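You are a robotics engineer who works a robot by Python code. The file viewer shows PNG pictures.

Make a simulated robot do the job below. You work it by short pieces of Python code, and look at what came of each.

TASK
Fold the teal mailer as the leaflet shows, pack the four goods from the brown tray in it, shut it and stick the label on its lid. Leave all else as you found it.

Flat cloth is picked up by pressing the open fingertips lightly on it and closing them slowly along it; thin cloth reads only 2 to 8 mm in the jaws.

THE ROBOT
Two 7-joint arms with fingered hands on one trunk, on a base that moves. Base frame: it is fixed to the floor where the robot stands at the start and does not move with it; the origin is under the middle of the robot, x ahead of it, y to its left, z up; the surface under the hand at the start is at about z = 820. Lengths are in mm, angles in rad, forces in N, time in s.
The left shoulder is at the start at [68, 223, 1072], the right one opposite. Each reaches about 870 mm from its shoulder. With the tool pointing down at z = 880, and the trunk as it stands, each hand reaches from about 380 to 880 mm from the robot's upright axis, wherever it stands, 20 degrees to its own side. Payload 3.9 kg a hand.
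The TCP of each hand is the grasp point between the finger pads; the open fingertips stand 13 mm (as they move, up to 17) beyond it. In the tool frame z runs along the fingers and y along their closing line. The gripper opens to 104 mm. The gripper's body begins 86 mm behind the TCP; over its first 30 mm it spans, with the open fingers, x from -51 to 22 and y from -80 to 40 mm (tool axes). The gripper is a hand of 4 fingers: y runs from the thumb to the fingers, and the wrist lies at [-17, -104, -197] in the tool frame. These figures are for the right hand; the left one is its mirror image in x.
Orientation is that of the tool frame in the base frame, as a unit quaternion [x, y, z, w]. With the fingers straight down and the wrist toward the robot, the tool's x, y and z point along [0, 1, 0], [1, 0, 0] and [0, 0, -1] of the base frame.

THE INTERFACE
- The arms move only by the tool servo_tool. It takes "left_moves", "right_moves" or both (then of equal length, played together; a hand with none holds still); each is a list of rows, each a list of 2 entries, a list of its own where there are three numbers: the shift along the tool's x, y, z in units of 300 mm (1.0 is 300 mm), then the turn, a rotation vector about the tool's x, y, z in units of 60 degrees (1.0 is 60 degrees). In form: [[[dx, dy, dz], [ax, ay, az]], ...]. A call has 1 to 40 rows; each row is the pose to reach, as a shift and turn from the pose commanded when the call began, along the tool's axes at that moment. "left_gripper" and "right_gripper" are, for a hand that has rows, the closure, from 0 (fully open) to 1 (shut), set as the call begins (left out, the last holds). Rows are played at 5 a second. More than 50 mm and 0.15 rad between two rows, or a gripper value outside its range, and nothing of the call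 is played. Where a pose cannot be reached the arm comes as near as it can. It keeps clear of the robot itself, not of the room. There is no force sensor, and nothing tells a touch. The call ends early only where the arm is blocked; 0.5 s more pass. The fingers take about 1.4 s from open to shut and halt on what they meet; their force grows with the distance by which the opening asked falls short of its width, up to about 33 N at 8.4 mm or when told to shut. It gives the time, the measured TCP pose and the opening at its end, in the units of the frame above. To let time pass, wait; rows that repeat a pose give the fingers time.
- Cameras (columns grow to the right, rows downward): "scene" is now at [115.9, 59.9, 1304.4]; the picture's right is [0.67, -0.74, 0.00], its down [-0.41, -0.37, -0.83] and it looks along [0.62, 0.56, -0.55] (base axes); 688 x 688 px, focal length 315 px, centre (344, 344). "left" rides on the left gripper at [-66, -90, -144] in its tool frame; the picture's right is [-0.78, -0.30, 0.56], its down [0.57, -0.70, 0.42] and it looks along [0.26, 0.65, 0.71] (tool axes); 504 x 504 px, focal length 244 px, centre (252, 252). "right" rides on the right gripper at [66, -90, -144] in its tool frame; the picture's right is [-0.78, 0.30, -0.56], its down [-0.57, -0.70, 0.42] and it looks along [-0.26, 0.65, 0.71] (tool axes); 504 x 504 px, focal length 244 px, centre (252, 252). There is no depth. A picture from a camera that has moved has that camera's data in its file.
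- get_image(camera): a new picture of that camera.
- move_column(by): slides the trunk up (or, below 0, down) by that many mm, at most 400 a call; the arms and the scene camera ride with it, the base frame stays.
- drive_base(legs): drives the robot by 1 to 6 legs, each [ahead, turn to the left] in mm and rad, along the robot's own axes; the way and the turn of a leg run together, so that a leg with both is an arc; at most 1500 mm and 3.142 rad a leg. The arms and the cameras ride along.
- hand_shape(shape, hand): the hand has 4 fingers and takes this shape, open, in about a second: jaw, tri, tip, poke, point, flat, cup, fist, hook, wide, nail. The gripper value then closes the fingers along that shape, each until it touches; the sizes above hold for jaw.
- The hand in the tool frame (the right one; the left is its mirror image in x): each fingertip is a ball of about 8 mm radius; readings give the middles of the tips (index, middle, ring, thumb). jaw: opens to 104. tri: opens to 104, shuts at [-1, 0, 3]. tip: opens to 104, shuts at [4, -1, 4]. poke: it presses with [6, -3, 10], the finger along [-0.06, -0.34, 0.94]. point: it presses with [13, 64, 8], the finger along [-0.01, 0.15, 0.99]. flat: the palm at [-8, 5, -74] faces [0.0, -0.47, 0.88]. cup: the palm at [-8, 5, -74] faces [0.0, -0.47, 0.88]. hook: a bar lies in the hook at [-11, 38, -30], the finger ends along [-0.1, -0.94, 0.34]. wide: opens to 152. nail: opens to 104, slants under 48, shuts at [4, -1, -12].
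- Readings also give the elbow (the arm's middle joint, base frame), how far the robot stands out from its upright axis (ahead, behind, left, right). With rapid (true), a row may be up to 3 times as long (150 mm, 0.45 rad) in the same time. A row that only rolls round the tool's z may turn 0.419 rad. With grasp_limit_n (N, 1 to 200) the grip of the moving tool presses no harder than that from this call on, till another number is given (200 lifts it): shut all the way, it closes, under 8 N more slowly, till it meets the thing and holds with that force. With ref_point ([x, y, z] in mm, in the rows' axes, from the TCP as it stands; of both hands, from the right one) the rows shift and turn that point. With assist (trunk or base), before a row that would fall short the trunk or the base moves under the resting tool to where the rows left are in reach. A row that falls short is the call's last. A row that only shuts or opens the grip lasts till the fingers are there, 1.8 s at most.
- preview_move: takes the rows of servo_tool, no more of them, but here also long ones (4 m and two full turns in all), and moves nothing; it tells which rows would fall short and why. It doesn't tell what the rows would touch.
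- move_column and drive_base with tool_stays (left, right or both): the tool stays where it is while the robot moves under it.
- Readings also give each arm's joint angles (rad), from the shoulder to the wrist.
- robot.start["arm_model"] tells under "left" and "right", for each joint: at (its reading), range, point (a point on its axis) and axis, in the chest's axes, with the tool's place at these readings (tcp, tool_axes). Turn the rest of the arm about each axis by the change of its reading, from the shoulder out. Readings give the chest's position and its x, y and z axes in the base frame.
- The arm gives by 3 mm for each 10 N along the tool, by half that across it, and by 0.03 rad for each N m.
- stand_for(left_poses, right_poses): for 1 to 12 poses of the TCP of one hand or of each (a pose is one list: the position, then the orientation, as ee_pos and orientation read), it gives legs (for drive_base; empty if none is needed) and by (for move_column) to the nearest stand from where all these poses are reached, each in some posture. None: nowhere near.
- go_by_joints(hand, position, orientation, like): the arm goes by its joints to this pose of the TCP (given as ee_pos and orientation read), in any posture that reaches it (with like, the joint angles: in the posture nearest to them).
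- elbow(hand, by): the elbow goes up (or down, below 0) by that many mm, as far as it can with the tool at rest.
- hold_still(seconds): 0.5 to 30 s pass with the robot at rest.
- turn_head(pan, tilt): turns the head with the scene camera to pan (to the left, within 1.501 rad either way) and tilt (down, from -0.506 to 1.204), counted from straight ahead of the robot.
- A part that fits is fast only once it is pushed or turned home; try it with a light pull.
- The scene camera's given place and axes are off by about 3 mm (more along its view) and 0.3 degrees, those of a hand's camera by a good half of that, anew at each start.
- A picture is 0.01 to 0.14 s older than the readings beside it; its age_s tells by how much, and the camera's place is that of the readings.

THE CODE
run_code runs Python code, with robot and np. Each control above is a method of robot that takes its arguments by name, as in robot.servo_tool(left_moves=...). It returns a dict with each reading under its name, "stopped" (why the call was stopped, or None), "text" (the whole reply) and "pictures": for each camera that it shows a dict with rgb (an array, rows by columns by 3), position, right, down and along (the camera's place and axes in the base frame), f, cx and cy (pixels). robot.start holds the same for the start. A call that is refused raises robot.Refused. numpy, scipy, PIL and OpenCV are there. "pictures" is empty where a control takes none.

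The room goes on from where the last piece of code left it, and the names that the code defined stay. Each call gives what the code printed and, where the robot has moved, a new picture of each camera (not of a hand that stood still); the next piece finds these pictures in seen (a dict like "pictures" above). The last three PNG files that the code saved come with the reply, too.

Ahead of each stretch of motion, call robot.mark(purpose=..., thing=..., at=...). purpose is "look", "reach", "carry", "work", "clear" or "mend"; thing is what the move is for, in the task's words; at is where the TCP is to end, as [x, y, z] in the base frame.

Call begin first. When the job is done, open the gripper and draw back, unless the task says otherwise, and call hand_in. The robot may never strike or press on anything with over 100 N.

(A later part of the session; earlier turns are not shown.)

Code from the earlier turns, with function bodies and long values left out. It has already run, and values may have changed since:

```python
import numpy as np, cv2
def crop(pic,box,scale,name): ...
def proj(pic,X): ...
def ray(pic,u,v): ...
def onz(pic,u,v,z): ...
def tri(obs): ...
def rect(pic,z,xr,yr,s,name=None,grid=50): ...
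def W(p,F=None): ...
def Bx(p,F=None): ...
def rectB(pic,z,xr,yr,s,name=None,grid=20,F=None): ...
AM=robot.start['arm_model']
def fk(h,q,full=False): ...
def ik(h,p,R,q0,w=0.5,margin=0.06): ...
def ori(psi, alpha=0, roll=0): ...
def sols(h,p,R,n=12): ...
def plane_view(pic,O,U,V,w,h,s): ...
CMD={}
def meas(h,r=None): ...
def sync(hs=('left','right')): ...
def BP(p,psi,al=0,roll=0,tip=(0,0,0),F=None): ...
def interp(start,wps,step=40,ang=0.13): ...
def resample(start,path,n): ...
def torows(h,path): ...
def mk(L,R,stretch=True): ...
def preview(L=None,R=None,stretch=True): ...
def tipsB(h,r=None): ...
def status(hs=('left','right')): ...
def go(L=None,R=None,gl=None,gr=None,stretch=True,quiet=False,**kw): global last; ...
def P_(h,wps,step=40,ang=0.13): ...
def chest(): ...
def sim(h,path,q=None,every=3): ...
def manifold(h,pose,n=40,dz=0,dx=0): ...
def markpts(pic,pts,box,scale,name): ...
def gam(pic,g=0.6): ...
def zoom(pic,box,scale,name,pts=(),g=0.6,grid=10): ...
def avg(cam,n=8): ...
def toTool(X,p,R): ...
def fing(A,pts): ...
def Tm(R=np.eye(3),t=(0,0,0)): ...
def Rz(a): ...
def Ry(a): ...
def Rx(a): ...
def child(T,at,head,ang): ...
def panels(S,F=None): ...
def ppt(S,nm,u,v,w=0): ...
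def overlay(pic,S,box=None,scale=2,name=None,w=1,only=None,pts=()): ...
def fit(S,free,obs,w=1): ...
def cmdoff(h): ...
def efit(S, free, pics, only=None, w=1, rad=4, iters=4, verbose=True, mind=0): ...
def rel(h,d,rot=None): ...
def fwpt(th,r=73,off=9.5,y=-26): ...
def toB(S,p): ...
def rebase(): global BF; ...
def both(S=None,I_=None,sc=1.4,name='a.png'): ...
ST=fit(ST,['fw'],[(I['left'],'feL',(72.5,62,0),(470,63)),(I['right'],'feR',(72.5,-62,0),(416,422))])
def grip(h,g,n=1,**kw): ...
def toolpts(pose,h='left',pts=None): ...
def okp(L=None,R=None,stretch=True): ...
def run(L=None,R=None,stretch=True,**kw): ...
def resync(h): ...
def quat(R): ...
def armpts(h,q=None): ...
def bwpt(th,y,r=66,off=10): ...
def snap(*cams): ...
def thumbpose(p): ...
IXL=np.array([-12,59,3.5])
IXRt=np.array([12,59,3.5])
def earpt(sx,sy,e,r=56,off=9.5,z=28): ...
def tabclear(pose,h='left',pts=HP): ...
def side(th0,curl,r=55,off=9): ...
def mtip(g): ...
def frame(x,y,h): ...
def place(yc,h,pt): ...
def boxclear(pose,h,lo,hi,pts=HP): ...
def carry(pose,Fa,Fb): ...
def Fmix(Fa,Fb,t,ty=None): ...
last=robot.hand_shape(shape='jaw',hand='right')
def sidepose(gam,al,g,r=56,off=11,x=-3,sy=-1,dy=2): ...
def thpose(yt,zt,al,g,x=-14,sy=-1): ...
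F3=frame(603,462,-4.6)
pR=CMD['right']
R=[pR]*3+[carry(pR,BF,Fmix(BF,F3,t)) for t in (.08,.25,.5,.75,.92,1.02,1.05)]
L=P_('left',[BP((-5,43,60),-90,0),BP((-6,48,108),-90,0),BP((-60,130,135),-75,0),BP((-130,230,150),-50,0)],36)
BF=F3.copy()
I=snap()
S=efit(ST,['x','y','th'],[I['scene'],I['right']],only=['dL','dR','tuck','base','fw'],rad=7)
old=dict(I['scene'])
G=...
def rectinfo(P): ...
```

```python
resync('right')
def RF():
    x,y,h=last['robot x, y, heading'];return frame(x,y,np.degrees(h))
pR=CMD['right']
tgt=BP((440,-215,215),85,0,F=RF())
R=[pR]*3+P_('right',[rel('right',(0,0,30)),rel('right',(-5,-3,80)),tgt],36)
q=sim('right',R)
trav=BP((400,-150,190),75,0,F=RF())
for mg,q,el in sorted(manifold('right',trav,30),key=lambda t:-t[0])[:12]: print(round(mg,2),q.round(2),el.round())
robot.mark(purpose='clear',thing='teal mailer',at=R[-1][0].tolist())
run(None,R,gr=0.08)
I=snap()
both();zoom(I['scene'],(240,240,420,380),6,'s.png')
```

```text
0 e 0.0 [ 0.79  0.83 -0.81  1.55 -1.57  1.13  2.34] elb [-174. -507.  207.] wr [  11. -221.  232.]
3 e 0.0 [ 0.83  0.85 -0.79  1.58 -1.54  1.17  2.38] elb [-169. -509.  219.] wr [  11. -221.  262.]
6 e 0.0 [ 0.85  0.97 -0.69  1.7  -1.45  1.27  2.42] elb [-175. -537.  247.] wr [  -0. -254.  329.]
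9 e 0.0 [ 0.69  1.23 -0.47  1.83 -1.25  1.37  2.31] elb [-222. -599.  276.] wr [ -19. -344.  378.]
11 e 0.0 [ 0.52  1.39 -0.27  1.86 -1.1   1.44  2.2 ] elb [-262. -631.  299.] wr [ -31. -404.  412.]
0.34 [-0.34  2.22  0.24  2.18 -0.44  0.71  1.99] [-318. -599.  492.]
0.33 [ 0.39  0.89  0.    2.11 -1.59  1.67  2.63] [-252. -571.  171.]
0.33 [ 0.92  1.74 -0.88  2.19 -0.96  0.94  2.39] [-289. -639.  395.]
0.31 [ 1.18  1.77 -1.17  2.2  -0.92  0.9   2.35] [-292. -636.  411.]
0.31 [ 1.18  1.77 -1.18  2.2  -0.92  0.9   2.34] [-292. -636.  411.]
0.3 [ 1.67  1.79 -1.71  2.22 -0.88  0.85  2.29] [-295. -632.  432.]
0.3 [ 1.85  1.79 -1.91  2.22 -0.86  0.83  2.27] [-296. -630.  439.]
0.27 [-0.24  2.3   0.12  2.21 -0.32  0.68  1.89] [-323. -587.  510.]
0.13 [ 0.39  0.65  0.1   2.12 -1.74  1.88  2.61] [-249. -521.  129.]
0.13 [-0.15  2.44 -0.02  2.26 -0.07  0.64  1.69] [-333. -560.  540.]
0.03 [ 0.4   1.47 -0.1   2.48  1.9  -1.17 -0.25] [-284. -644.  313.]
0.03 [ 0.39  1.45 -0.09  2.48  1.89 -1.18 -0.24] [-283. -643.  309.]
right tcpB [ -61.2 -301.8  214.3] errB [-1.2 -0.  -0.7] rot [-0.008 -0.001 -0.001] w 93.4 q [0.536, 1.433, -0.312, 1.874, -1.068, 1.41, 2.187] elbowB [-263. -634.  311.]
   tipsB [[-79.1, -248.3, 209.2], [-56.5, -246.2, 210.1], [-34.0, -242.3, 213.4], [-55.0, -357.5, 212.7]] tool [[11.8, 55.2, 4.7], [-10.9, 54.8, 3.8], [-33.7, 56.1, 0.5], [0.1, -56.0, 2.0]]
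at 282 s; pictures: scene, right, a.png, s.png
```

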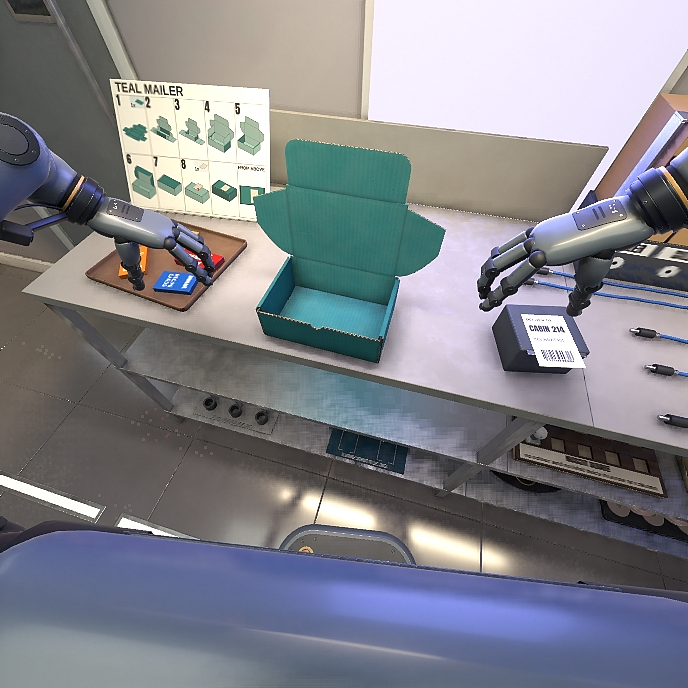

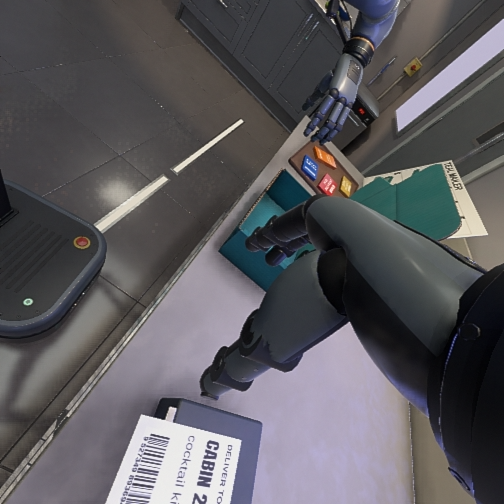

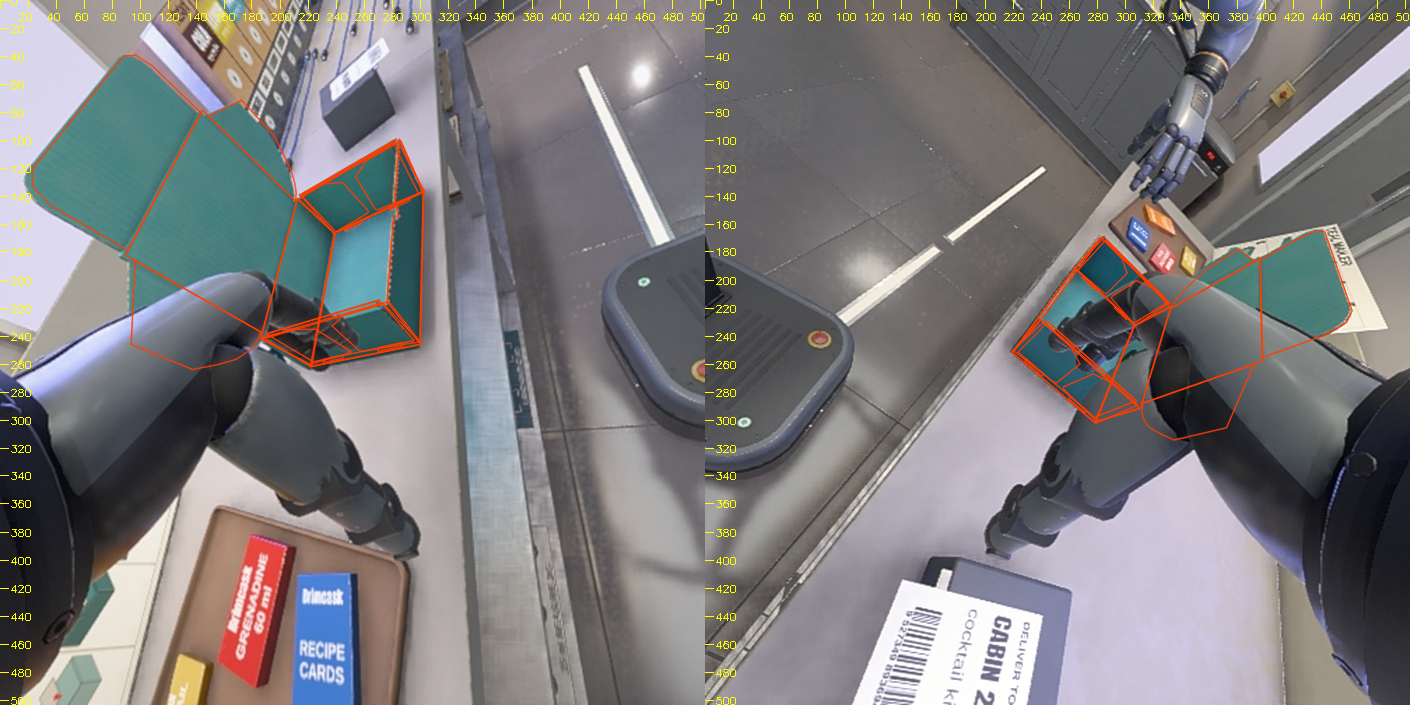

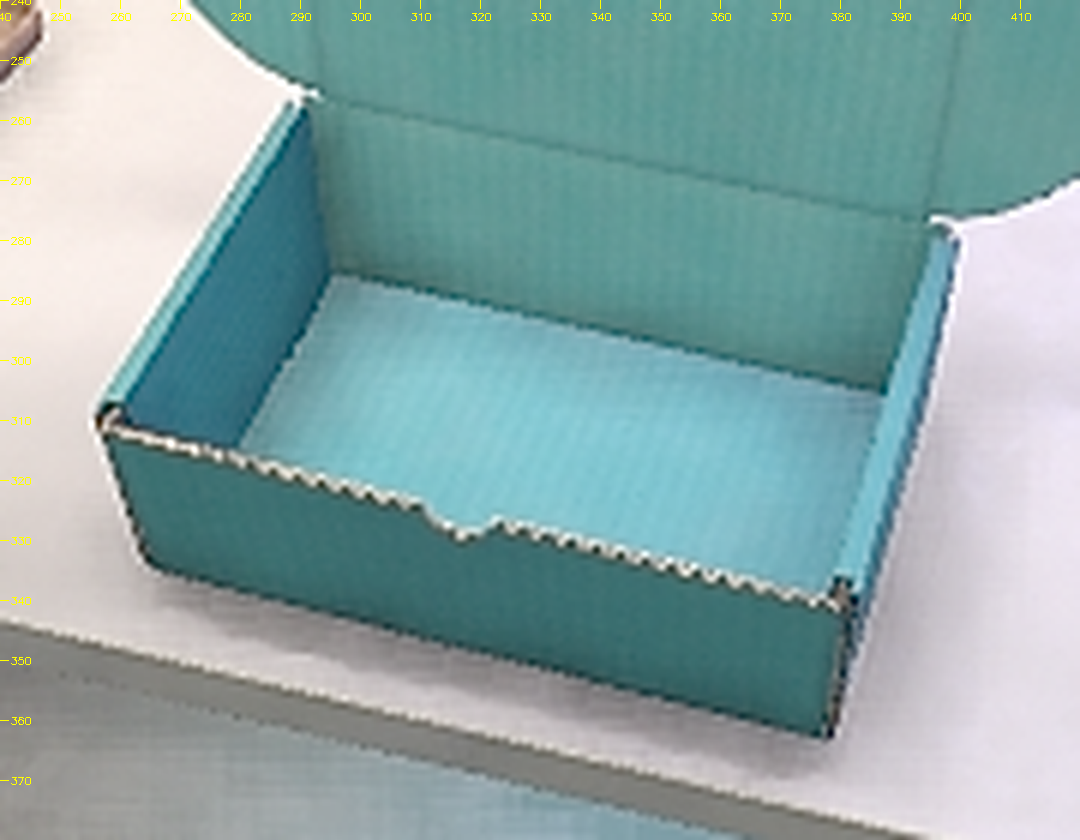

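```python
I_lab=I
def check(h,pose,stand,q0,dz=0):
    x,y,hd=stand;c=np.array([x,y,1145+dz]);Rc=Rz(hd)[:3,:3] if Rz(hd).shape[0]==4 else Rz(hd)
    q=np.array(q0,float)
    for w in (2,1,0.3): q,e=ik(h,Rc.T@(pose[0]-c),Rc.T@pose[1],q,w=w)
    rg=np.array(AM[h]['range']);return round(e,1),q.round(2).tolist()
qB=[0.5,1.0,-0.5,1.9,1.7,-1.3,-0.8]
WF=frame(0,0,0)
keys={'left':{'tuck0':BP((100,85,250),-82,75,40),'tuck1':BP((70,85,225),-82,75,-70),'flap0':BP((108,166,147),-75,5,tip=IXL),'flap1':BP((42,76,150),-32,5,tip=IXL),'hold':BP((-38,40,12),-80),
 'blue':BP((645,827,15),10,F=WF),'red':BP((732,814,15),-10,F=WF),'orange':BP((694,968,15),-74.5,F=WF),'yellow':BP((808,911,15),-1,F=WF),'cross':BP((-70,120,120),0),'placeL':BP((0,40,120),0),'placeR':BP((0,-45,20),0)},
 'right':{'hold':BP((-5,-40,12),88),'hold_up':BP((-5,-40,110),88),'flap0':BP((108,-166,147),75,5,tip=IXRt),'flap1':BP((42,-76,150),32,5,tip=IXRt)}}
for stand,dz in [((135,490,-5),0),((135,490,-5),70)]:
    print(stand,dz)
    for h in keys:
        for k,p in keys[h].items(): print('  ',h,k,*check(h,p,stand,qB,dz))
```

```text
(135, 490, -5) 0
   left tuck0 0.0 [0.57, 0.45, 0.12, 1.5, 2.29, -1.52, -1.77]
   left tuck1 0.0 [0.22, 0.88, -0.15, 1.98, 2.27, -0.61, 0.09]
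   left flap0 0.0 [0.7, 1.07, -0.36, 1.69, 1.79, -1.41, -0.77]
   left flap1 0.0 [0.27, 0.46, -0.23, 2.45, 0.63, -1.72, 0.21]
   left hold 0.0 [0.43, 0.86, -0.68, 2.23, 1.19, -1.2, -0.35]
   left blue 0.0 [-0.17, 0.59, 0.05, 2.22, 0.33, -1.4, 0.51]
   left red 0.0 [0.09, 0.87, -0.1, 1.92, 0.73, -1.18, 0.29]
   left orange 0.0 [0.4, 1.22, -0.22, 1.16, 1.87, -1.5, -1.42]
   left yellow 0.0 [0.34, 1.02, -0.25, 1.5, 0.9, -1.02, 0.28]
   left cross 4.8 [-0.04, -0.34, -0.49, 2.45, -0.57, -1.88, -0.0]
   left placeL 0.0 [0.53, 0.5, -0.75, 2.33, 0.25, -1.9, 1.04]
   left placeR 0.0 [0.44, 0.28, -0.97, 2.03, -0.05, -1.71, 1.09]
   right hold 0.0 [0.58, 0.76, -0.75, 2.07, 1.26, -1.22, -0.44]
   right hold_up 0.0 [0.73, 0.83, -0.65, 2.15, 1.43, -1.34, -0.31]
   right flap0 0.0 [0.66, 1.09, -0.36, 1.81, 1.75, -1.34, -0.64]
   right flap1 0.0 [0.28, 0.33, -0.33, 2.45, 0.43, -1.79, 0.24]
(135, 490, -5) 70
   left tuck0 0.0 [0.52, 0.42, 0.08, 1.39, 2.27, -1.6, -1.92]
   left tuck1 0.0 [0.16, 0.74, -0.17, 1.86, 2.27, -0.72, -0.09]
   left flap0 0.0 [0.61, 1.02, -0.41, 1.66, 1.73, -1.32, -0.86]
   left flap1 0.0 [0.14, 0.75, -0.38, 2.42, 0.63, -1.35, 0.32]
   left hold 0.0 [0.35, 0.8, -0.76, 2.11, 1.09, -1.11, -0.46]
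   left blue 0.0 [-0.22, 0.48, -0.0, 2.08, 0.21, -1.23, 0.45]
   left red 0.0 [0.05, 0.76, -0.15, 1.8, 0.63, -1.06, 0.23]
   left orange 0.0 [0.43, 1.11, -0.3, 1.01, 1.81, -1.44, -1.55]
   left yellow 0.0 [0.33, 0.91, -0.29, 1.37, 0.82, -0.9, 0.23]
   left cross 0.0 [-0.23, -0.06, -0.55, 2.45, -0.38, -1.65, 0.23]
   left placeL 0.0 [0.35, 0.46, -0.8, 2.24, 0.06, -1.72, 0.97]
   left placeR 0.0 [0.32, 0.26, -1.0, 1.89, -0.17, -1.52, 1.08]
   right hold 0.0 [0.5, 0.7, -0.82, 1.95, 1.17, -1.13, -0.54]
   right hold_up 0.0 [0.62, 0.78, -0.72, 2.1, 1.3, -1.26, -0.4]
   right flap0 0.0 [0.57, 1.04, -0.42, 1.78, 1.67, -1.25, -0.73]
   right flap1 0.0 [0.18, 0.68, -0.49, 2.43, 0.48, -1.42, 0.42]
at 282 s; pictures: none, as the robot has not moved
```

```python
keys['left'].update(cross=BP((-65,120,120),-20),entry=BP((-48,10,125),0,32),shut=BP((-75,10,85),0,25),upright=BP((60,10,270),0,10))
keys['right'].update(entry=BP((-48,-10,125),0,32),label=BP((530,40,80),0,70,F=WF),stick=BP((-50,-18,95),0,70))
for stand,dz in [((80,500,-5),60),((50,510,-5),40)]:
    print(stand,dz)
    for h in keys:
        for k,p in keys[h].items(): print('  ',h,k,*check(h,p,stand,qB,dz))
```

```text
(80, 500, -5) 60
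   left tuck0 0.0 [0.75, 0.4, 0.08, 1.06, 2.23, -1.67, -2.0]
   left tuck1 0.0 [0.35, 0.68, -0.21, 1.66, 2.24, -0.76, -0.08]
   left flap0 0.0 [0.81, 0.9, -0.48, 1.38, 1.7, -1.38, -0.93]
   left flap1 0.0 [0.33, 0.76, -0.42, 2.25, 0.71, -1.32, 0.32]
   left hold 0.0 [0.51, 0.74, -0.77, 1.93, 1.19, -1.12, -0.52]
   left blue 0.0 [-0.04, 0.6, -0.1, 1.94, 0.27, -1.23, 0.56]
   left red 0.0 [0.26, 0.81, -0.28, 1.62, 0.69, -1.02, 0.26]
   left orange 0.0 [0.81, 0.95, -0.42, 0.54, 1.69, -1.52, -1.68]
   left yellow 0.0 [0.58, 0.89, -0.48, 1.11, 0.91, -0.85, 0.19]
   left cross 0.0 [0.17, 0.7, -0.49, 2.41, 0.44, -1.49, 0.54]
   left placeL 0.0 [0.5, 0.45, -0.75, 2.08, 0.17, -1.67, 0.96]
   left placeR 0.0 [0.46, 0.24, -0.94, 1.75, -0.05, -1.48, 1.07]
   left entry 0.0 [0.1, 0.41, -0.98, 2.17, -0.74, -1.27, 1.11]
   left shut 0.0 [0.03, 0.41, -1.0, 2.17, -0.7, -1.29, 1.1]
   left upright 0.0 [0.89, 0.44, -0.7, 1.99, 0.31, -1.77, 1.0]
   right hold 0.0 [0.63, 0.66, -0.8, 1.76, 1.28, -1.15, -0.64]
   right hold_up 0.0 [0.74, 0.74, -0.72, 1.89, 1.39, -1.27, -0.5]
   right flap0 0.0 [0.75, 0.93, -0.48, 1.51, 1.67, -1.32, -0.82]
   right flap1 0.0 [0.34, 0.7, -0.47, 2.26, 0.6, -1.38, 0.41]
   right entry 0.0 [0.24, 0.4, -1.09, 2.11, -0.73, -1.42, 1.23]
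   right label 0.0 [-0.3, -0.02, 0.67, 1.91, 2.06, -0.82, -1.71]
   right stick 0.0 [-0.37, 0.11, -0.83, 2.04, 1.09, 0.72, -1.42]
(50, 510, -5) 40
   left tuck0 0.0 [0.91, 0.39, 0.09, 0.84, 2.18, -1.71, -2.04]
   left tuck1 0.0 [0.46, 0.66, -0.23, 1.57, 2.21, -0.77, -0.04]
   left flap0 0.0 [0.95, 0.82, -0.51, 1.21, 1.68, -1.42, -0.97]
   left flap1 0.0 [0.47, 0.76, -0.45, 2.15, 0.77, -1.33, 0.34]
   left hold 0.0 [0.61, 0.71, -0.77, 1.84, 1.25, -1.15, -0.53]
   left blue 0.0 [0.07, 0.67, -0.16, 1.89, 0.32, -1.26, 0.63]
   left red 0.0 [0.39, 0.83, -0.36, 1.54, 0.73, -1.03, 0.29]
   left orange 6.7 [0.96, 0.87, -0.41, 0.36, 1.59, -1.53, -1.72]
   left yellow 0.0 [0.73, 0.86, -0.57, 0.97, 0.97, -0.85, 0.17]
   left cross 0.0 [0.31, 0.71, -0.5, 2.33, 0.53, -1.51, 0.57]
   left placeL 0.0 [0.61, 0.44, -0.74, 1.99, 0.25, -1.67, 0.97]
   left placeR 0.0 [0.58, 0.23, -0.92, 1.68, 0.04, -1.48, 1.07]
   left entry 0.0 [0.2, 0.36, -0.93, 2.13, -0.65, -1.3, 1.06]
   left shut 0.0 [0.14, 0.36, -0.96, 2.14, -0.61, -1.33, 1.05]
   left upright 0.0 [0.99, 0.44, -0.7, 1.87, 0.37, -1.73, 0.99]
   right hold 0.0 [0.72, 0.65, -0.78, 1.66, 1.36, -1.18, -0.69]
   right hold_up 0.0 [0.83, 0.72, -0.7, 1.78, 1.45, -1.31, -0.55]
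   right flap0 0.0 [0.88, 0.88, -0.5, 1.33, 1.67, -1.38, -0.88]
   right flap1 0.0 [0.45, 0.73, -0.46, 2.18, 0.7, -1.36, 0.4]
   right entry 0.0 [0.29, 0.37, -0.99, 2.1, -0.66, -1.4, 1.15]
   right label 0.0 [-0.24, 0.04, 0.65, 1.9, 2.0, -0.75, -1.64]
   right stick 0.0 [-0.34, 0.05, -0.74, 2.06, 1.16, 0.61, -1.49]
at 282 s; pictures: none, as the robot has not moved
```

```python
robot.mark(purpose='reach',thing='lid flaps of the mailer and the goods in the brown tray',at=[615,794,1020])
last=robot.move_column(by=50);sync(('left','right'))
trav=BP((445,-205,245),80,0,F=RF())
c,Rc=chest();q,e=ik('right',Rc.T@(trav[0]-c),Rc.T@trav[1],np.array([0.5,1.2,-0.4,2.1,1.8,-1.3,-0.6]),w=0.5);print(q.round(2),e)
last=robot.go_by_joints(hand='right',position=trav[0].tolist(),orientation=list(map(float,quat(trav[1]))),like=q.tolist())
print(last['stopped']);sync(('left','right'));status()
```

```text
[ 0.43  1.37 -0.09  2.24  1.97 -1.36 -0.51] 0.0009960320869426191
None
left tcpB [-112.2  246.5  200.8] errB [0. 0. 0.] rot [0. 0. 0.] w 94.7 q [0.272, 1.379, -0.037, 1.902, 1.948, -1.396, -0.827] elbowB [-495.  339.  332.]
   tipsB [[-96.5, 191.5, 196.8], [-75.4, 202.3, 196.9], [-55.6, 212.4, 201.5], [-139.0, 295.6, 198.8]] tool [[-12.3, 55.8, 3.9], [11.4, 56.3, 3.9], [33.6, 56.8, -0.5], [-0.2, -56.0, 2.0]]
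right tcpB [ -55.5 -291.2  244.9] errB [0. 0. 0.] rot [0. 0. 0.] w 93.4 q [0.408, 1.337, -0.073, 2.243, 1.939, -1.379, -0.504] elbowB [-270. -635.  337.]
   tipsB [[-68.6, -236.3, 240.3], [-45.9, -236.1, 241.2], [-23.2, -234.3, 244.5], [-54.2, -347.2, 242.8]] tool [[11.8, 55.2, 4.7], [-10.9, 54.8, 3.8], [-33.7, 56.1, 0.5], [0.1, -56.0, 2.0]]
at 289 s; pictures: scene, right, left
```

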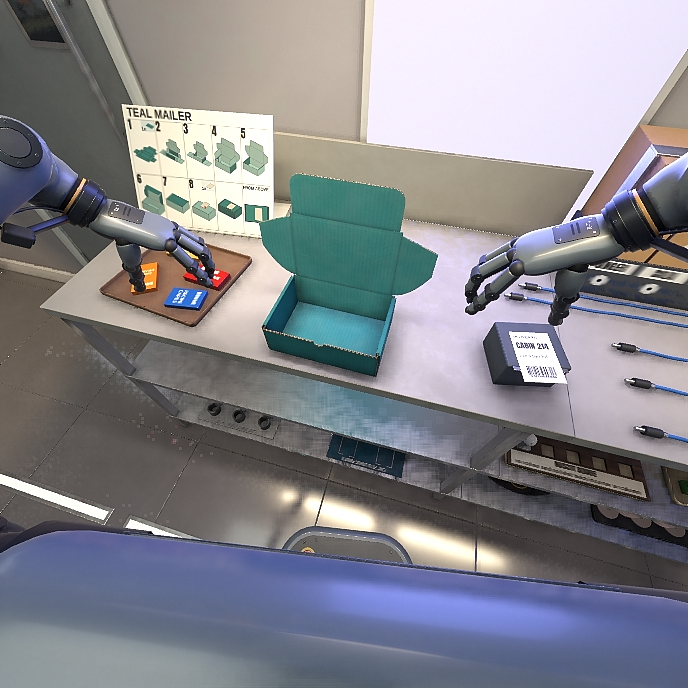

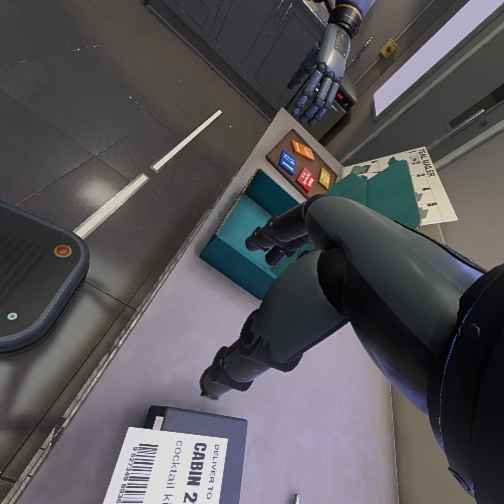

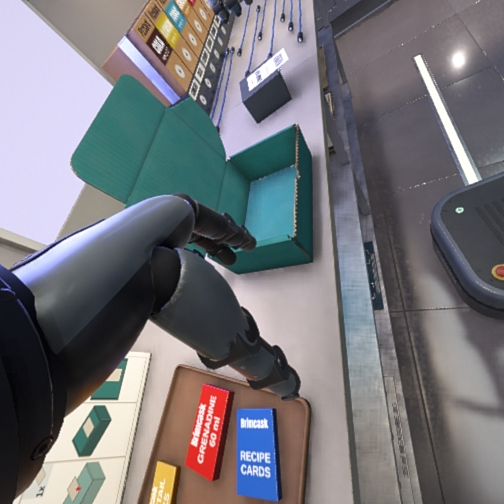

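```python
def legs_end(legs):
    x,y,h=last['robot x, y, heading']
    for d,t in legs:
        for i in range(50): h+=t/100;x+=d/50*np.cos(h);y+=d/50*np.sin(h);h+=t/100
    return round(x),round(y),round(np.degrees(h),1)
legs=[[20,1.43],[133,0],[20,-1.603]];print(legs_end(legs))
last=robot.drive_base(legs=legs);print(last['stopped'],last['robot x, y, heading']);sync(('left','right'))
I=snap()
S=efit(ST,['x','y','th'],[I['scene'],I['left'],I['right']],only=['dL','dR','tuck','base','fw','sL','sR'],rad=8)
S=efit(S,['x','y','th','bw','lid'],[I['scene'],I['left'],I['right']],only=['dL','dR','tuck','base','fw','sL','sR'],rad=3)
both(S);overlay(I['scene'],S,(120,140,560,440),2.5,'s.png');status()
```

```text
(91, 504, np.float64(-5.0))
None [90.5, 498.1, -0.099]
{'x': 1.9, 'y': 0.9, 'th': 0.5} n 473 med 1.22
{'x': -0.5, 'y': 0.9, 'th': 0.2, 'bw': 82.0, 'lid': 4.3} n 374 med 0.5
left tcpB [-25.2 320.3 199.8] errB [0. 0. 0.] rot [0. 0. 0.] w 94.7 q [0.272, 1.377, -0.037, 1.902, 1.948, -1.396, -0.826] elbowB [-383.  482.  335.]
   tipsB [[-19.8, 263.4, 195.7], [2.9, 270.2, 195.9], [24.2, 276.5, 200.4], [-42.5, 373.6, 197.9]] tool [[-12.3, 55.8, 3.9], [11.4, 56.3, 3.9], [33.6, 56.8, -0.5], [-0.2, -56.0, 2.0]]
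right tcpB [ -69.4 -217.5  245.8] errB [0. 0. 0.] rot [0. 0. 0.] w 93.4 q [0.407, 1.337, -0.07, 2.246, 1.939, -1.379, -0.504] elbowB [-344. -514.  333.]
   tipsB [[-72.1, -161.1, 241.2], [-49.8, -165.2, 242.1], [-27.1, -167.6, 245.3], [-78.5, -272.7, 243.7]] tool [[11.8, 55.2, 4.7], [-10.9, 54.8, 3.8], [-33.7, 56.1, 0.5], [0.1, -56.0, 2.0]]
at 297 s; pictures: scene, right, left, a.png, s.png
```

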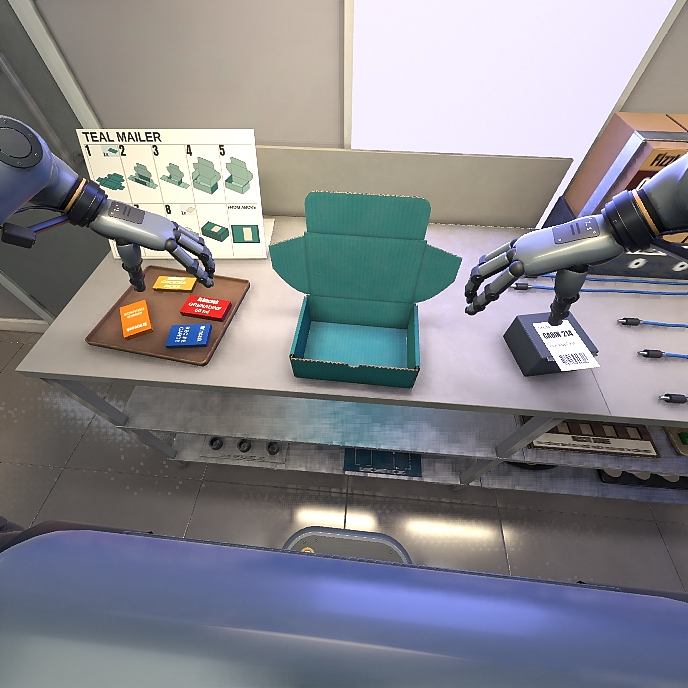

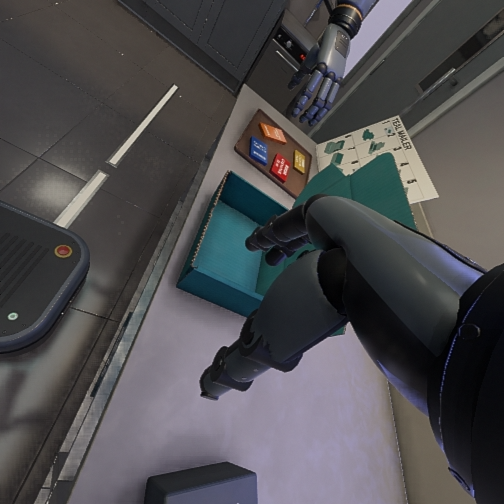

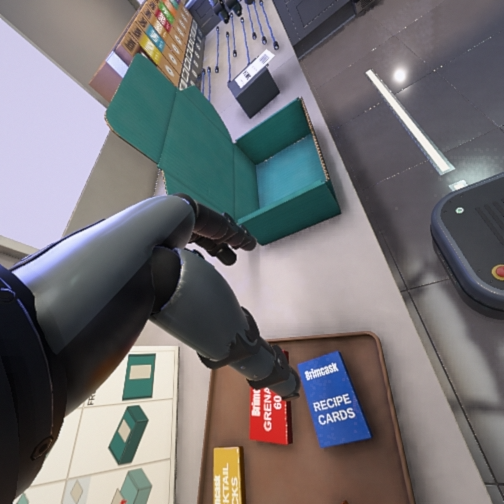

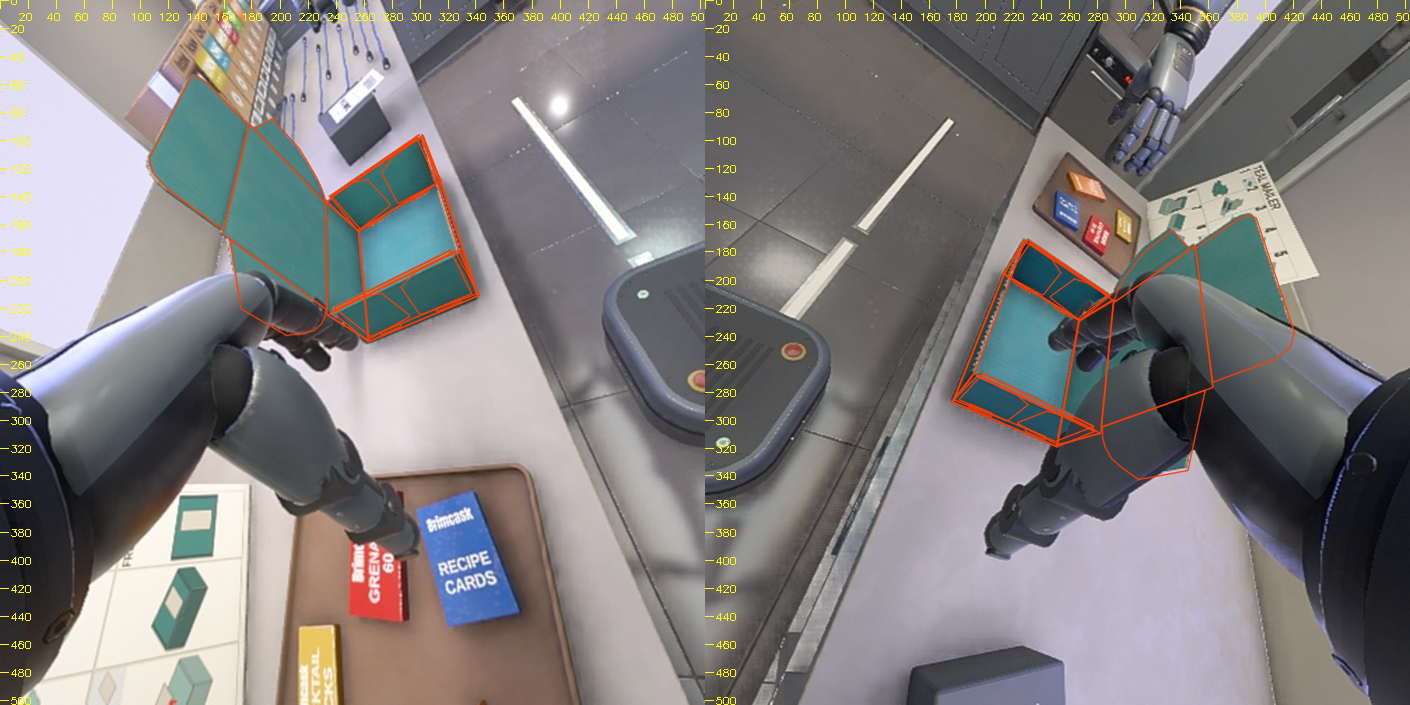

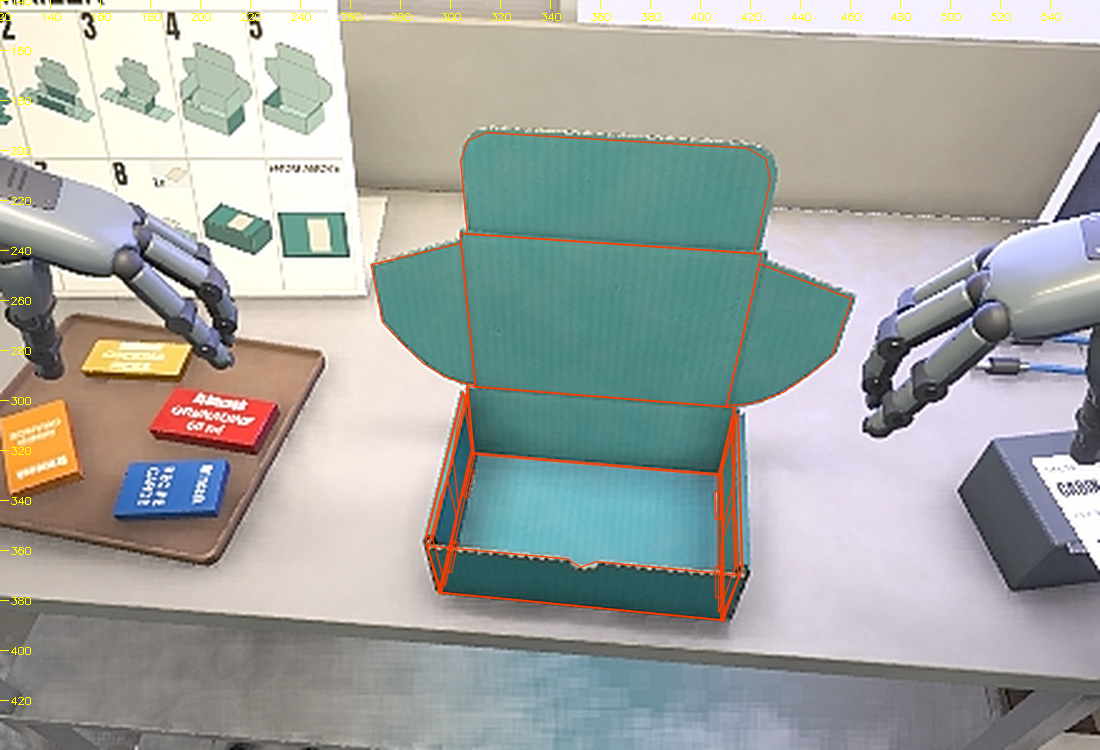

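```python
I_goods=I
ST.update(S);rebase()
from scipy.optimize import brentq
def lidframe(S):
    T=np.linalg.inv(BF)@panels(S)['lid'][0];c=(T@[149,0,0,1])[:3];w=T[:3,0];u=T[:3,2];return c,u,w
c_,u_,w_=lidframe(ST);print(c_.round(1),u_.round(2),w_.round(2))
def tips2(g): h=8+52*(1-g);return np.array([0,-h,3.]),np.array([-11,h,4.])
def sidejaw(T,ang,g,psi,al=78):
    # thumb tip at T (B); the line thumb->index stands at ang from upright, toward +x
    Tt,It=tips2(g)
    def f(ro):
        d=ori(psi,al,ro)@(It-Tt);return np.degrees(np.arctan2(d[0],d[2]))-ang
    ro=brentq(f,-120,120);return BP(T,psi,al,ro,tip=Tt)
def tuckpose(t,g,psi,y=87,T=(10,-18)):
    Tt,It=tips2(g);d=np.linalg.norm((It-Tt)[:2])*np.sin(np.radians(78))+0.5;a=np.radians(t)
    I_=lambda r:r*np.array([np.sin(a),np.cos(a)])+9.5*np.array([-np.cos(a),np.sin(a)])
    r=brentq(lambda r:np.linalg.norm(I_(r)-T)-d,15,90);v=I_(r)-T;V=v[0]*u_+v[1]*w_
    P=c_+T[0]*u_+T[1]*w_;P[1]=y
    return sidejaw(P,np.degrees(np.arctan2(V[0],V[2])),g,psi),r
for t,g,ps in [(0,.48,-86),(25,.48,-83),(50,.48,-79),(70,.64,-76),(100,.64,-72)]:
    p,r=tuckpose(t,g,ps);print(t,round(r),[Bx(p[0]+p[1]@v).round().tolist() for v in tips2(g)],toolpts(p))
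P0=c_+16*u_-18*w_
pre=sidejaw((P0[0]-4,150,P0[2]),38,0.34,-86);ins=sidejaw((P0[0],87,P0[2]),38,0.34,-86)
L=P_('left',[BP((20,240,215),-84,35,12),pre,ins],36)
R=P_('right',[BP((-40,-90,170),88,0),BP((-28,-42,115),90,0),BP((-28,-40,50),90,0.5),BP((-28,-40,18),90,0.5),BP((-28,-40,8.5),90,0.5)],36)
print(len(L),len(R));q=sim('left',L);sim('right',R)
path=[tuckpose(t,g,ps)[0] for t,g,ps in [(0,.48,-86),(25,.48,-83),(50,.48,-79),(70,.64,-76),(85,.64,-74),(100,.64,-72)]]
sim('left',path,q,1)
print([[Bx(p+R_@v).round().tolist() for v in tips2(.34)] for p,R_ in L])
print(okp(L,R,False))
```

```text
[ 98.    0.  229.9] [-1.    0.    0.06] [0.06 0.   1.  ]
0 49 [[87.0, 87.0, 213.0], [111.0, 73.0, 278.0]] {'cam': [7.0, 237.0, 223.0], 'wrist': [75.0, 297.0, 182.0], 'palm': [115.0, 156.0, 257.0]}
25 53 [[87.0, 87.0, 213.0], [88.0, 71.0, 282.0]] {'cam': [-0.0, 233.0, 199.0], 'wrist': [74.0, 297.0, 185.0], 'palm': [94.0, 155.0, 266.0]}
50 59 [[87.0, 87.0, 213.0], [62.0, 66.0, 276.0]] {'cam': [0.0, 228.0, 173.0], 'wrist': [69.0, 297.0, 192.0], 'palm': [68.0, 152.0, 268.0]}
70 48 [[87.0, 87.0, 213.0], [59.0, 68.0, 256.0]] {'cam': [3.0, 228.0, 157.0], 'wrist': [64.0, 300.0, 189.0], 'palm': [59.0, 151.0, 259.0]}
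100 60 [[87.0, 87.0, 213.0], [43.0, 60.0, 230.0]] {'cam': [31.0, 234.0, 140.0], 'wrist': [57.0, 300.0, 209.0], 'palm': [31.0, 141.0, 244.0]}
18 12
0 e 0.0 [ 0.26  1.33 -0.    1.88  1.99 -1.38 -0.9 ] elb [-380.  480.  321.] wr [-38. 429. 388.]
3 e 0.0 [ 0.28  1.14  0.05  1.79  2.12 -1.37 -1.13] elb [-366.  462.  274.] wr [-23. 438. 350.]
6 e 0.0 [ 0.36  0.97  0.03  1.63  2.23 -1.4  -1.22] elb [-338.  435.  240.] wr [  8. 435. 306.]
9 e 0.0 [ 0.45  0.86 -0.02  1.47  2.32 -1.36 -1.02] elb [-311.  412.  227.] wr [ 39. 421. 266.]
12 e 0.0 [ 0.48  0.76 -0.05  1.36  2.4  -1.26 -0.83] elb [-295.  389.  212.] wr [ 56. 396. 224.]
15 e 0.0 [ 0.48  0.67 -0.08  1.32  2.48 -1.1  -0.64] elb [-290.  367.  195.] wr [ 61. 357. 188.]
17 e 0.0 [ 0.5   0.6  -0.16  1.4   2.44 -0.97 -0.64] elb [-282.  349.  186.] wr [ 65. 294. 188.]
0 e 0.0 [ 0.49  1.27 -0.19  2.25  1.86 -1.36 -0.47] elb [-326. -506.  321.] wr [ -61. -299.  427.]
3 e 0.0 [ 0.66  1.05 -0.5   2.19  1.64 -1.33 -0.43] elb [-272. -465.  286.] wr [ -35. -221.  382.]
6 e 0.0 [ 0.73  0.87 -0.69  2.07  1.47 -1.28 -0.45] elb [-242. -424.  258.] wr [ -16. -163.  330.]
9 e 0.0 [ 0.66  0.77 -0.82  1.95  1.35 -1.16 -0.55] elb [-249. -406.  227.] wr [ -11. -146.  246.]
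11 e 0.0 [ 0.63  0.74 -0.87  1.88  1.31 -1.1  -0.6 ] elb [-256. -400.  214.] wr [ -11. -146.  204.]
0 e 0.0 [ 0.52  0.53 -0.08  1.33  2.44 -1.13 -0.93] elb [-275.  332.  180.] wr [ 75. 296. 181.]
1 e 0.0 [ 0.51  0.47 -0.01  1.34  2.42 -1.25 -1.25] elb [-276.  321.  172.] wr [ 74. 297. 184.]
2 e 0.0 [ 0.49  0.44  0.04  1.39  2.37 -1.36 -1.59] elb [-281.  314.  165.] wr [ 69. 297. 191.]
3 e 0.0 [ 0.47  0.42  0.06  1.41  2.34 -1.39 -1.75] elb [-286.  311.  160.] wr [ 64. 299. 188.]
4 e 0.0 [ 0.46  0.42  0.07  1.45  2.28 -1.47 -1.99] elb [-287.  310.  159.] wr [ 63. 300. 198.]
5 e 0.0 [ 0.45  0.42  0.07  1.5   2.2  -1.52 -2.24] elb [-290.  311.  157.] wr [ 58. 300. 209.]
[[[-27.0, 347.0, 195.0], [-16.0, 262.0, 202.0]], [[-18.0, 333.0, 193.0], [-10.0, 249.0, 209.0]], [[-8.0, 319.0, 192.0], [-5.0, 237.0, 215.0]], [[2.0, 304.0, 190.0], [-1.0, 225.0, 222.0]], [[12.0, 289.0, 189.0], [4.0, 213.0, 228.0]], [[22.0, 273.0, 189.0], [9.0, 202.0, 233.0]], [[28.0, 262.0, 189.0], [20.0, 194.0, 240.0]], [[33.0, 250.0, 189.0], [31.0, 186.0, 246.0]], [[39.0, 238.0, 190.0], [43.0, 179.0, 252.0]], [[44.0, 225.0, 192.0], [55.0, 172.0, 258.0]], [[49.0, 213.0, 194.0], [67.0, 166.0, 263.0]], [[54.0, 200.0, 197.0], [80.0, 159.0, 267.0]], [[60.0, 188.0, 200.0], [92.0, 153.0, 271.0]], [[65.0, 175.0, 204.0], [104.0, 147.0, 274.0]], [[71.0, 162.0, 208.0], [116.0, 141.0, 277.0]], [[77.0, 150.0, 213.0], [129.0, 135.0, 279.0]], [[79.0, 118.0, 213.0], [131.0, 103.0, 279.0]], [[81.0, 87.0, 213.0], [133.0, 72.0, 279.0]]]
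True
at 297 s; pictures: scene
```

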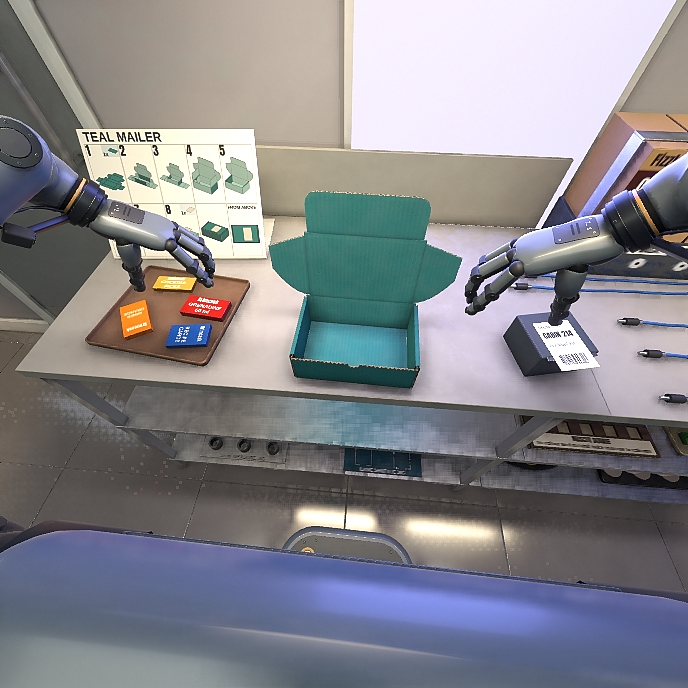

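```python
robot.mark(purpose='reach',thing='tuck flap of the mailer',at=L[-1][0].tolist())
go(L,R,stretch=False,gl=0.34)
I=snap()
both();overlay(I['scene'],ST,(160,140,500,420),3.2,'s.png')
```

```text
left tcpB [109.4  83.2 244.8] errB [-1.5 -0.1  2.1] rot [ 0.001 -0.005 -0.003] w 69.3 q [0.496, 0.562, -0.115, 1.405, 2.372, -0.995, -0.611] elbowB [-284.  337.  178.]
   tipsB [[130.2, 71.7, 280.8], [146.4, 73.3, 265.8], [162.8, 77.6, 251.7], [78.3, 88.0, 214.8]] tool [[-11.1, 41.5, 4.3], [11.1, 42.1, 3.6], [32.8, 43.1, 0.1], [-0.7, -43.4, 2.2]]
right tcpB [-28.2 -39.1  14.6] errB [-0.2  0.9  6.1] rot [ 0.02  -0.014  0.001] w 93.5 q [0.623, 0.752, -0.862, 1.899, 1.318, -1.084, -0.609] elbowB [-259. -403.  217.]
   tipsB [[-40.0, 16.2, 11.3], [-17.3, 15.8, 12.5], [5.4, 17.0, 16.2], [-28.2, -95.1, 11.0]] tool [[11.8, 55.2, 4.7], [-10.9, 54.8, 3.8], [-33.7, 56.1, 0.5], [0.1, -56.0, 2.0]]
at 301 s; pictures: scene, right, left, a.png, s.png
```

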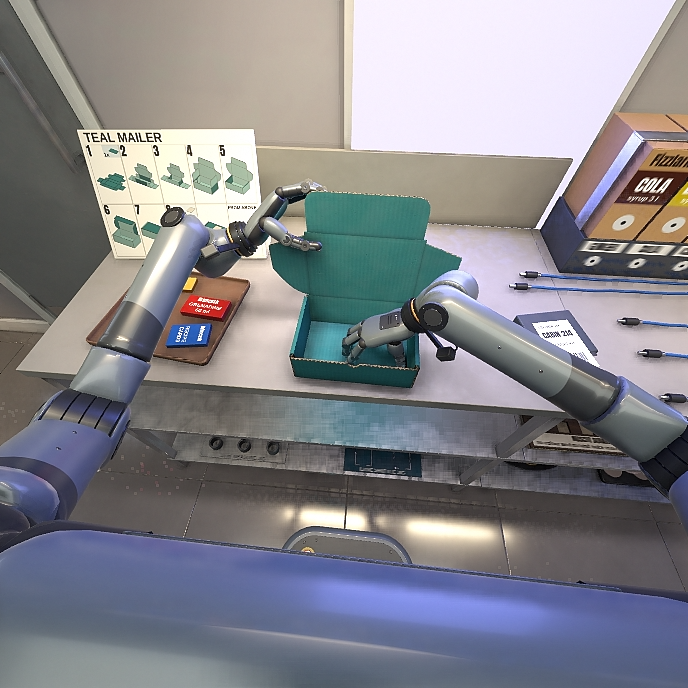

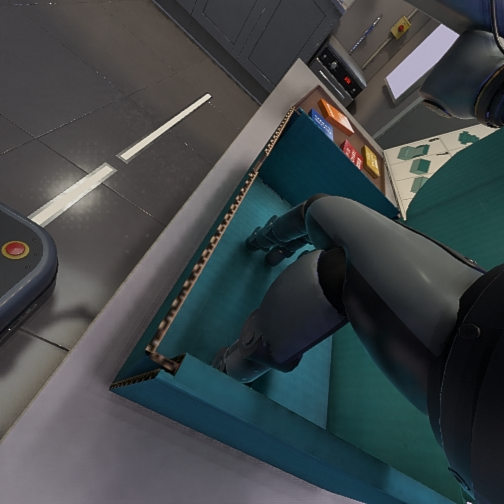

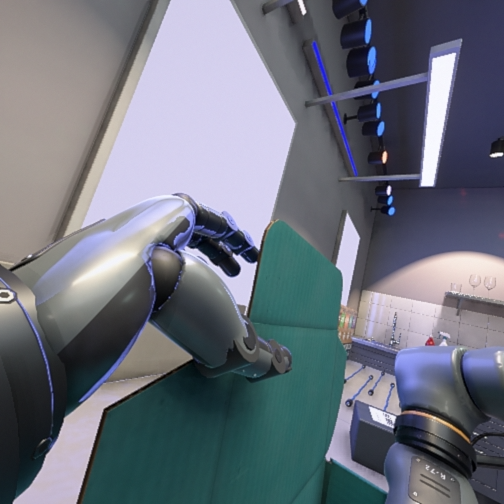

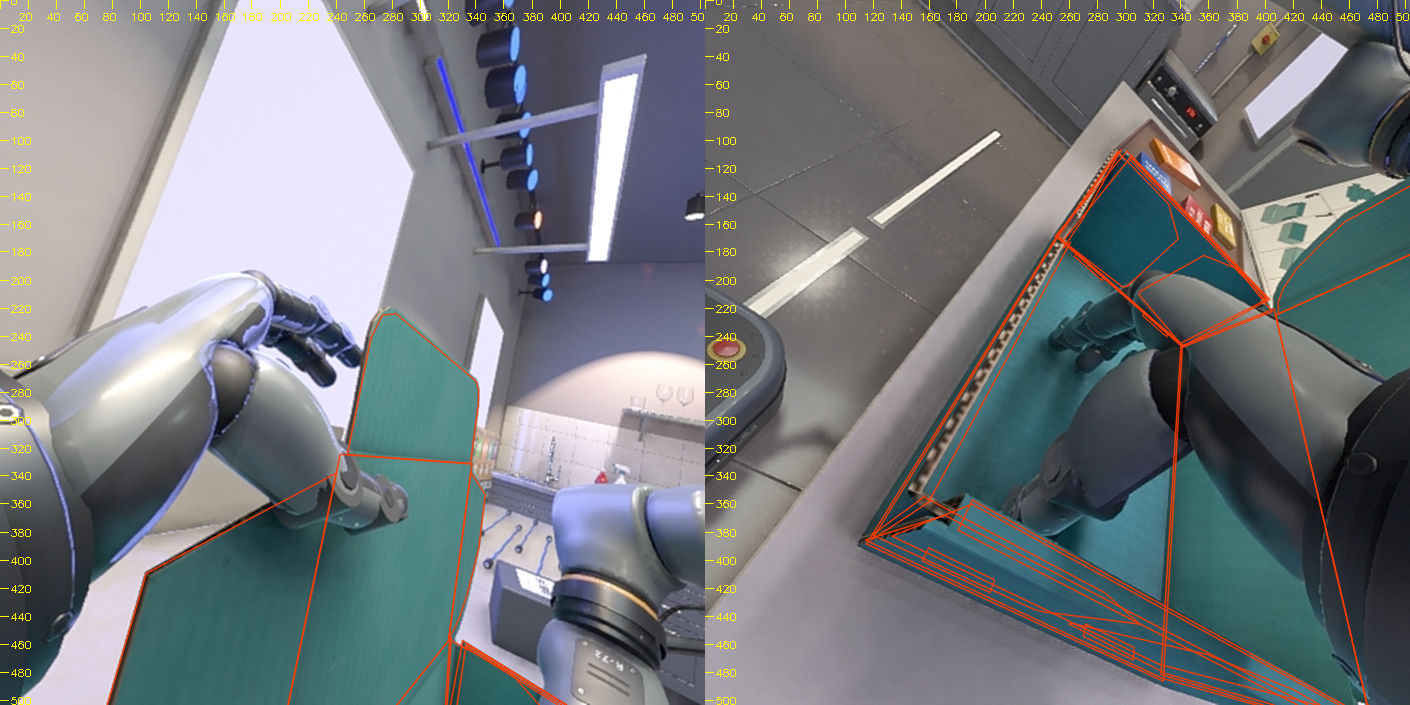

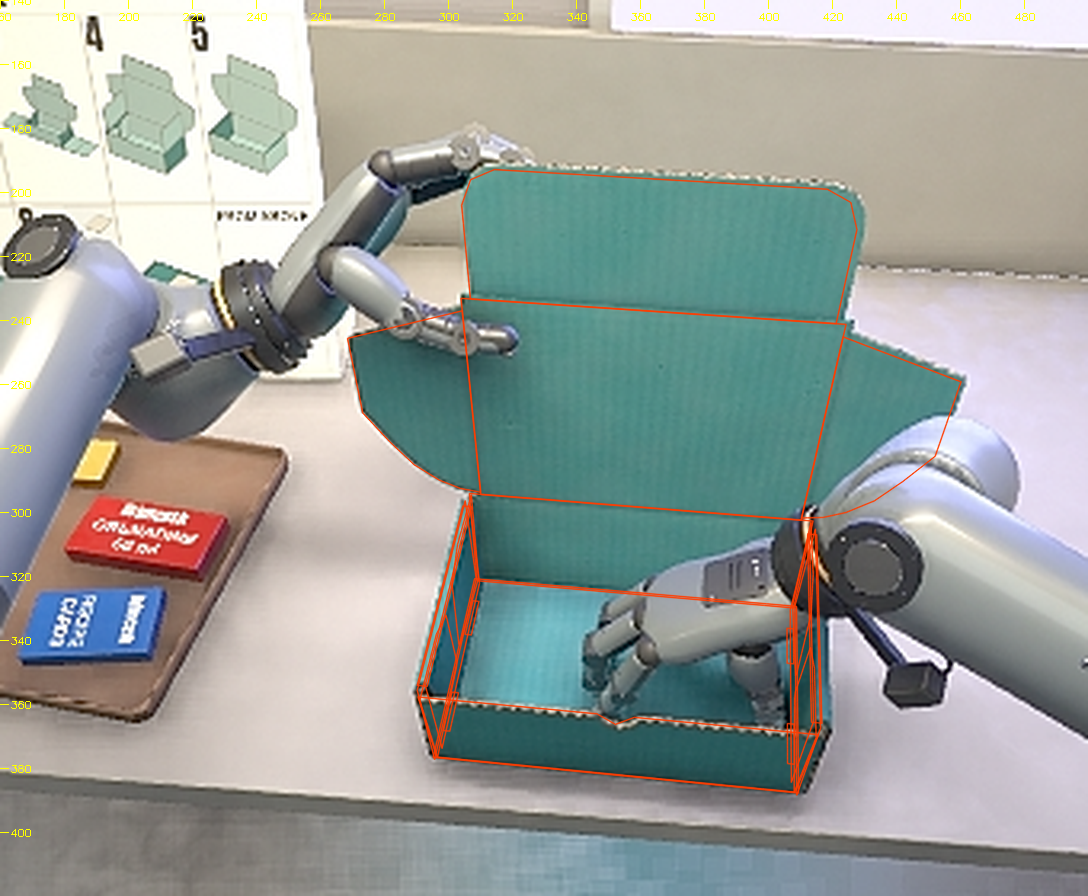

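```python
L1=P_('left',[tuckpose(t,.48,ps)[0] for t,ps in [(0,-86),(25,-83),(50,-79)]],14)
robot.mark(purpose='work',thing='tuck flap of the mailer',at=tuckpose(96,.64,-72)[0][0].tolist())
run(L1,None,gl=0.48)
L2=P_('left',[tuckpose(t,.64,ps)[0] for t,ps in [(60,-77),(78,-75),(96,-72)]],14)
run(L2,None,gl=0.64)
I=snap()
S=dict(ST);S.update(tuck=96)
both(S);overlay(I['scene'],S,(200,160,500,400),3.6,'s.png')
```

```text
left tcpB [ 76.2  82.1 247.7] errB [-2.8  1.   1.4] rot [-0.008  0.009 -0.003] w 46.7 q [0.487, 0.394, 0.087, 1.391, 2.325, -1.386, -1.559] elbowB [-279.  302.  160.]
   tipsB [[60.9, 68.4, 275.6], [81.5, 72.6, 278.4], [101.7, 81.3, 281.7], [78.5, 85.9, 219.1]] tool [[-10.3, 32.8, 4.0], [10.8, 30.4, 4.3], [32.4, 27.5, 0.0], [-4.1, -28.5, 2.5]]
left tcpB [ 65.   78.  231.8] errB [-2.1  0.2  3.5] rot [-0.01  -0.004  0.003] w 28.8 q [0.452, 0.368, 0.12, 1.503, 2.169, -1.529, -2.149] elbowB [-289.  299.  151.]
   tipsB [[46.7, 63.4, 236.3], [56.7, 66.2, 253.0], [69.9, 76.3, 267.5], [76.3, 84.6, 220.5]] tool [[-9.3, 21.6, 3.8], [10.3, 23.1, 4.1], [31.3, 17.9, -0.2], [-1.6, -17.2, 0.7]]
at 306 s; pictures: scene, right, left, a.png, s.png
```

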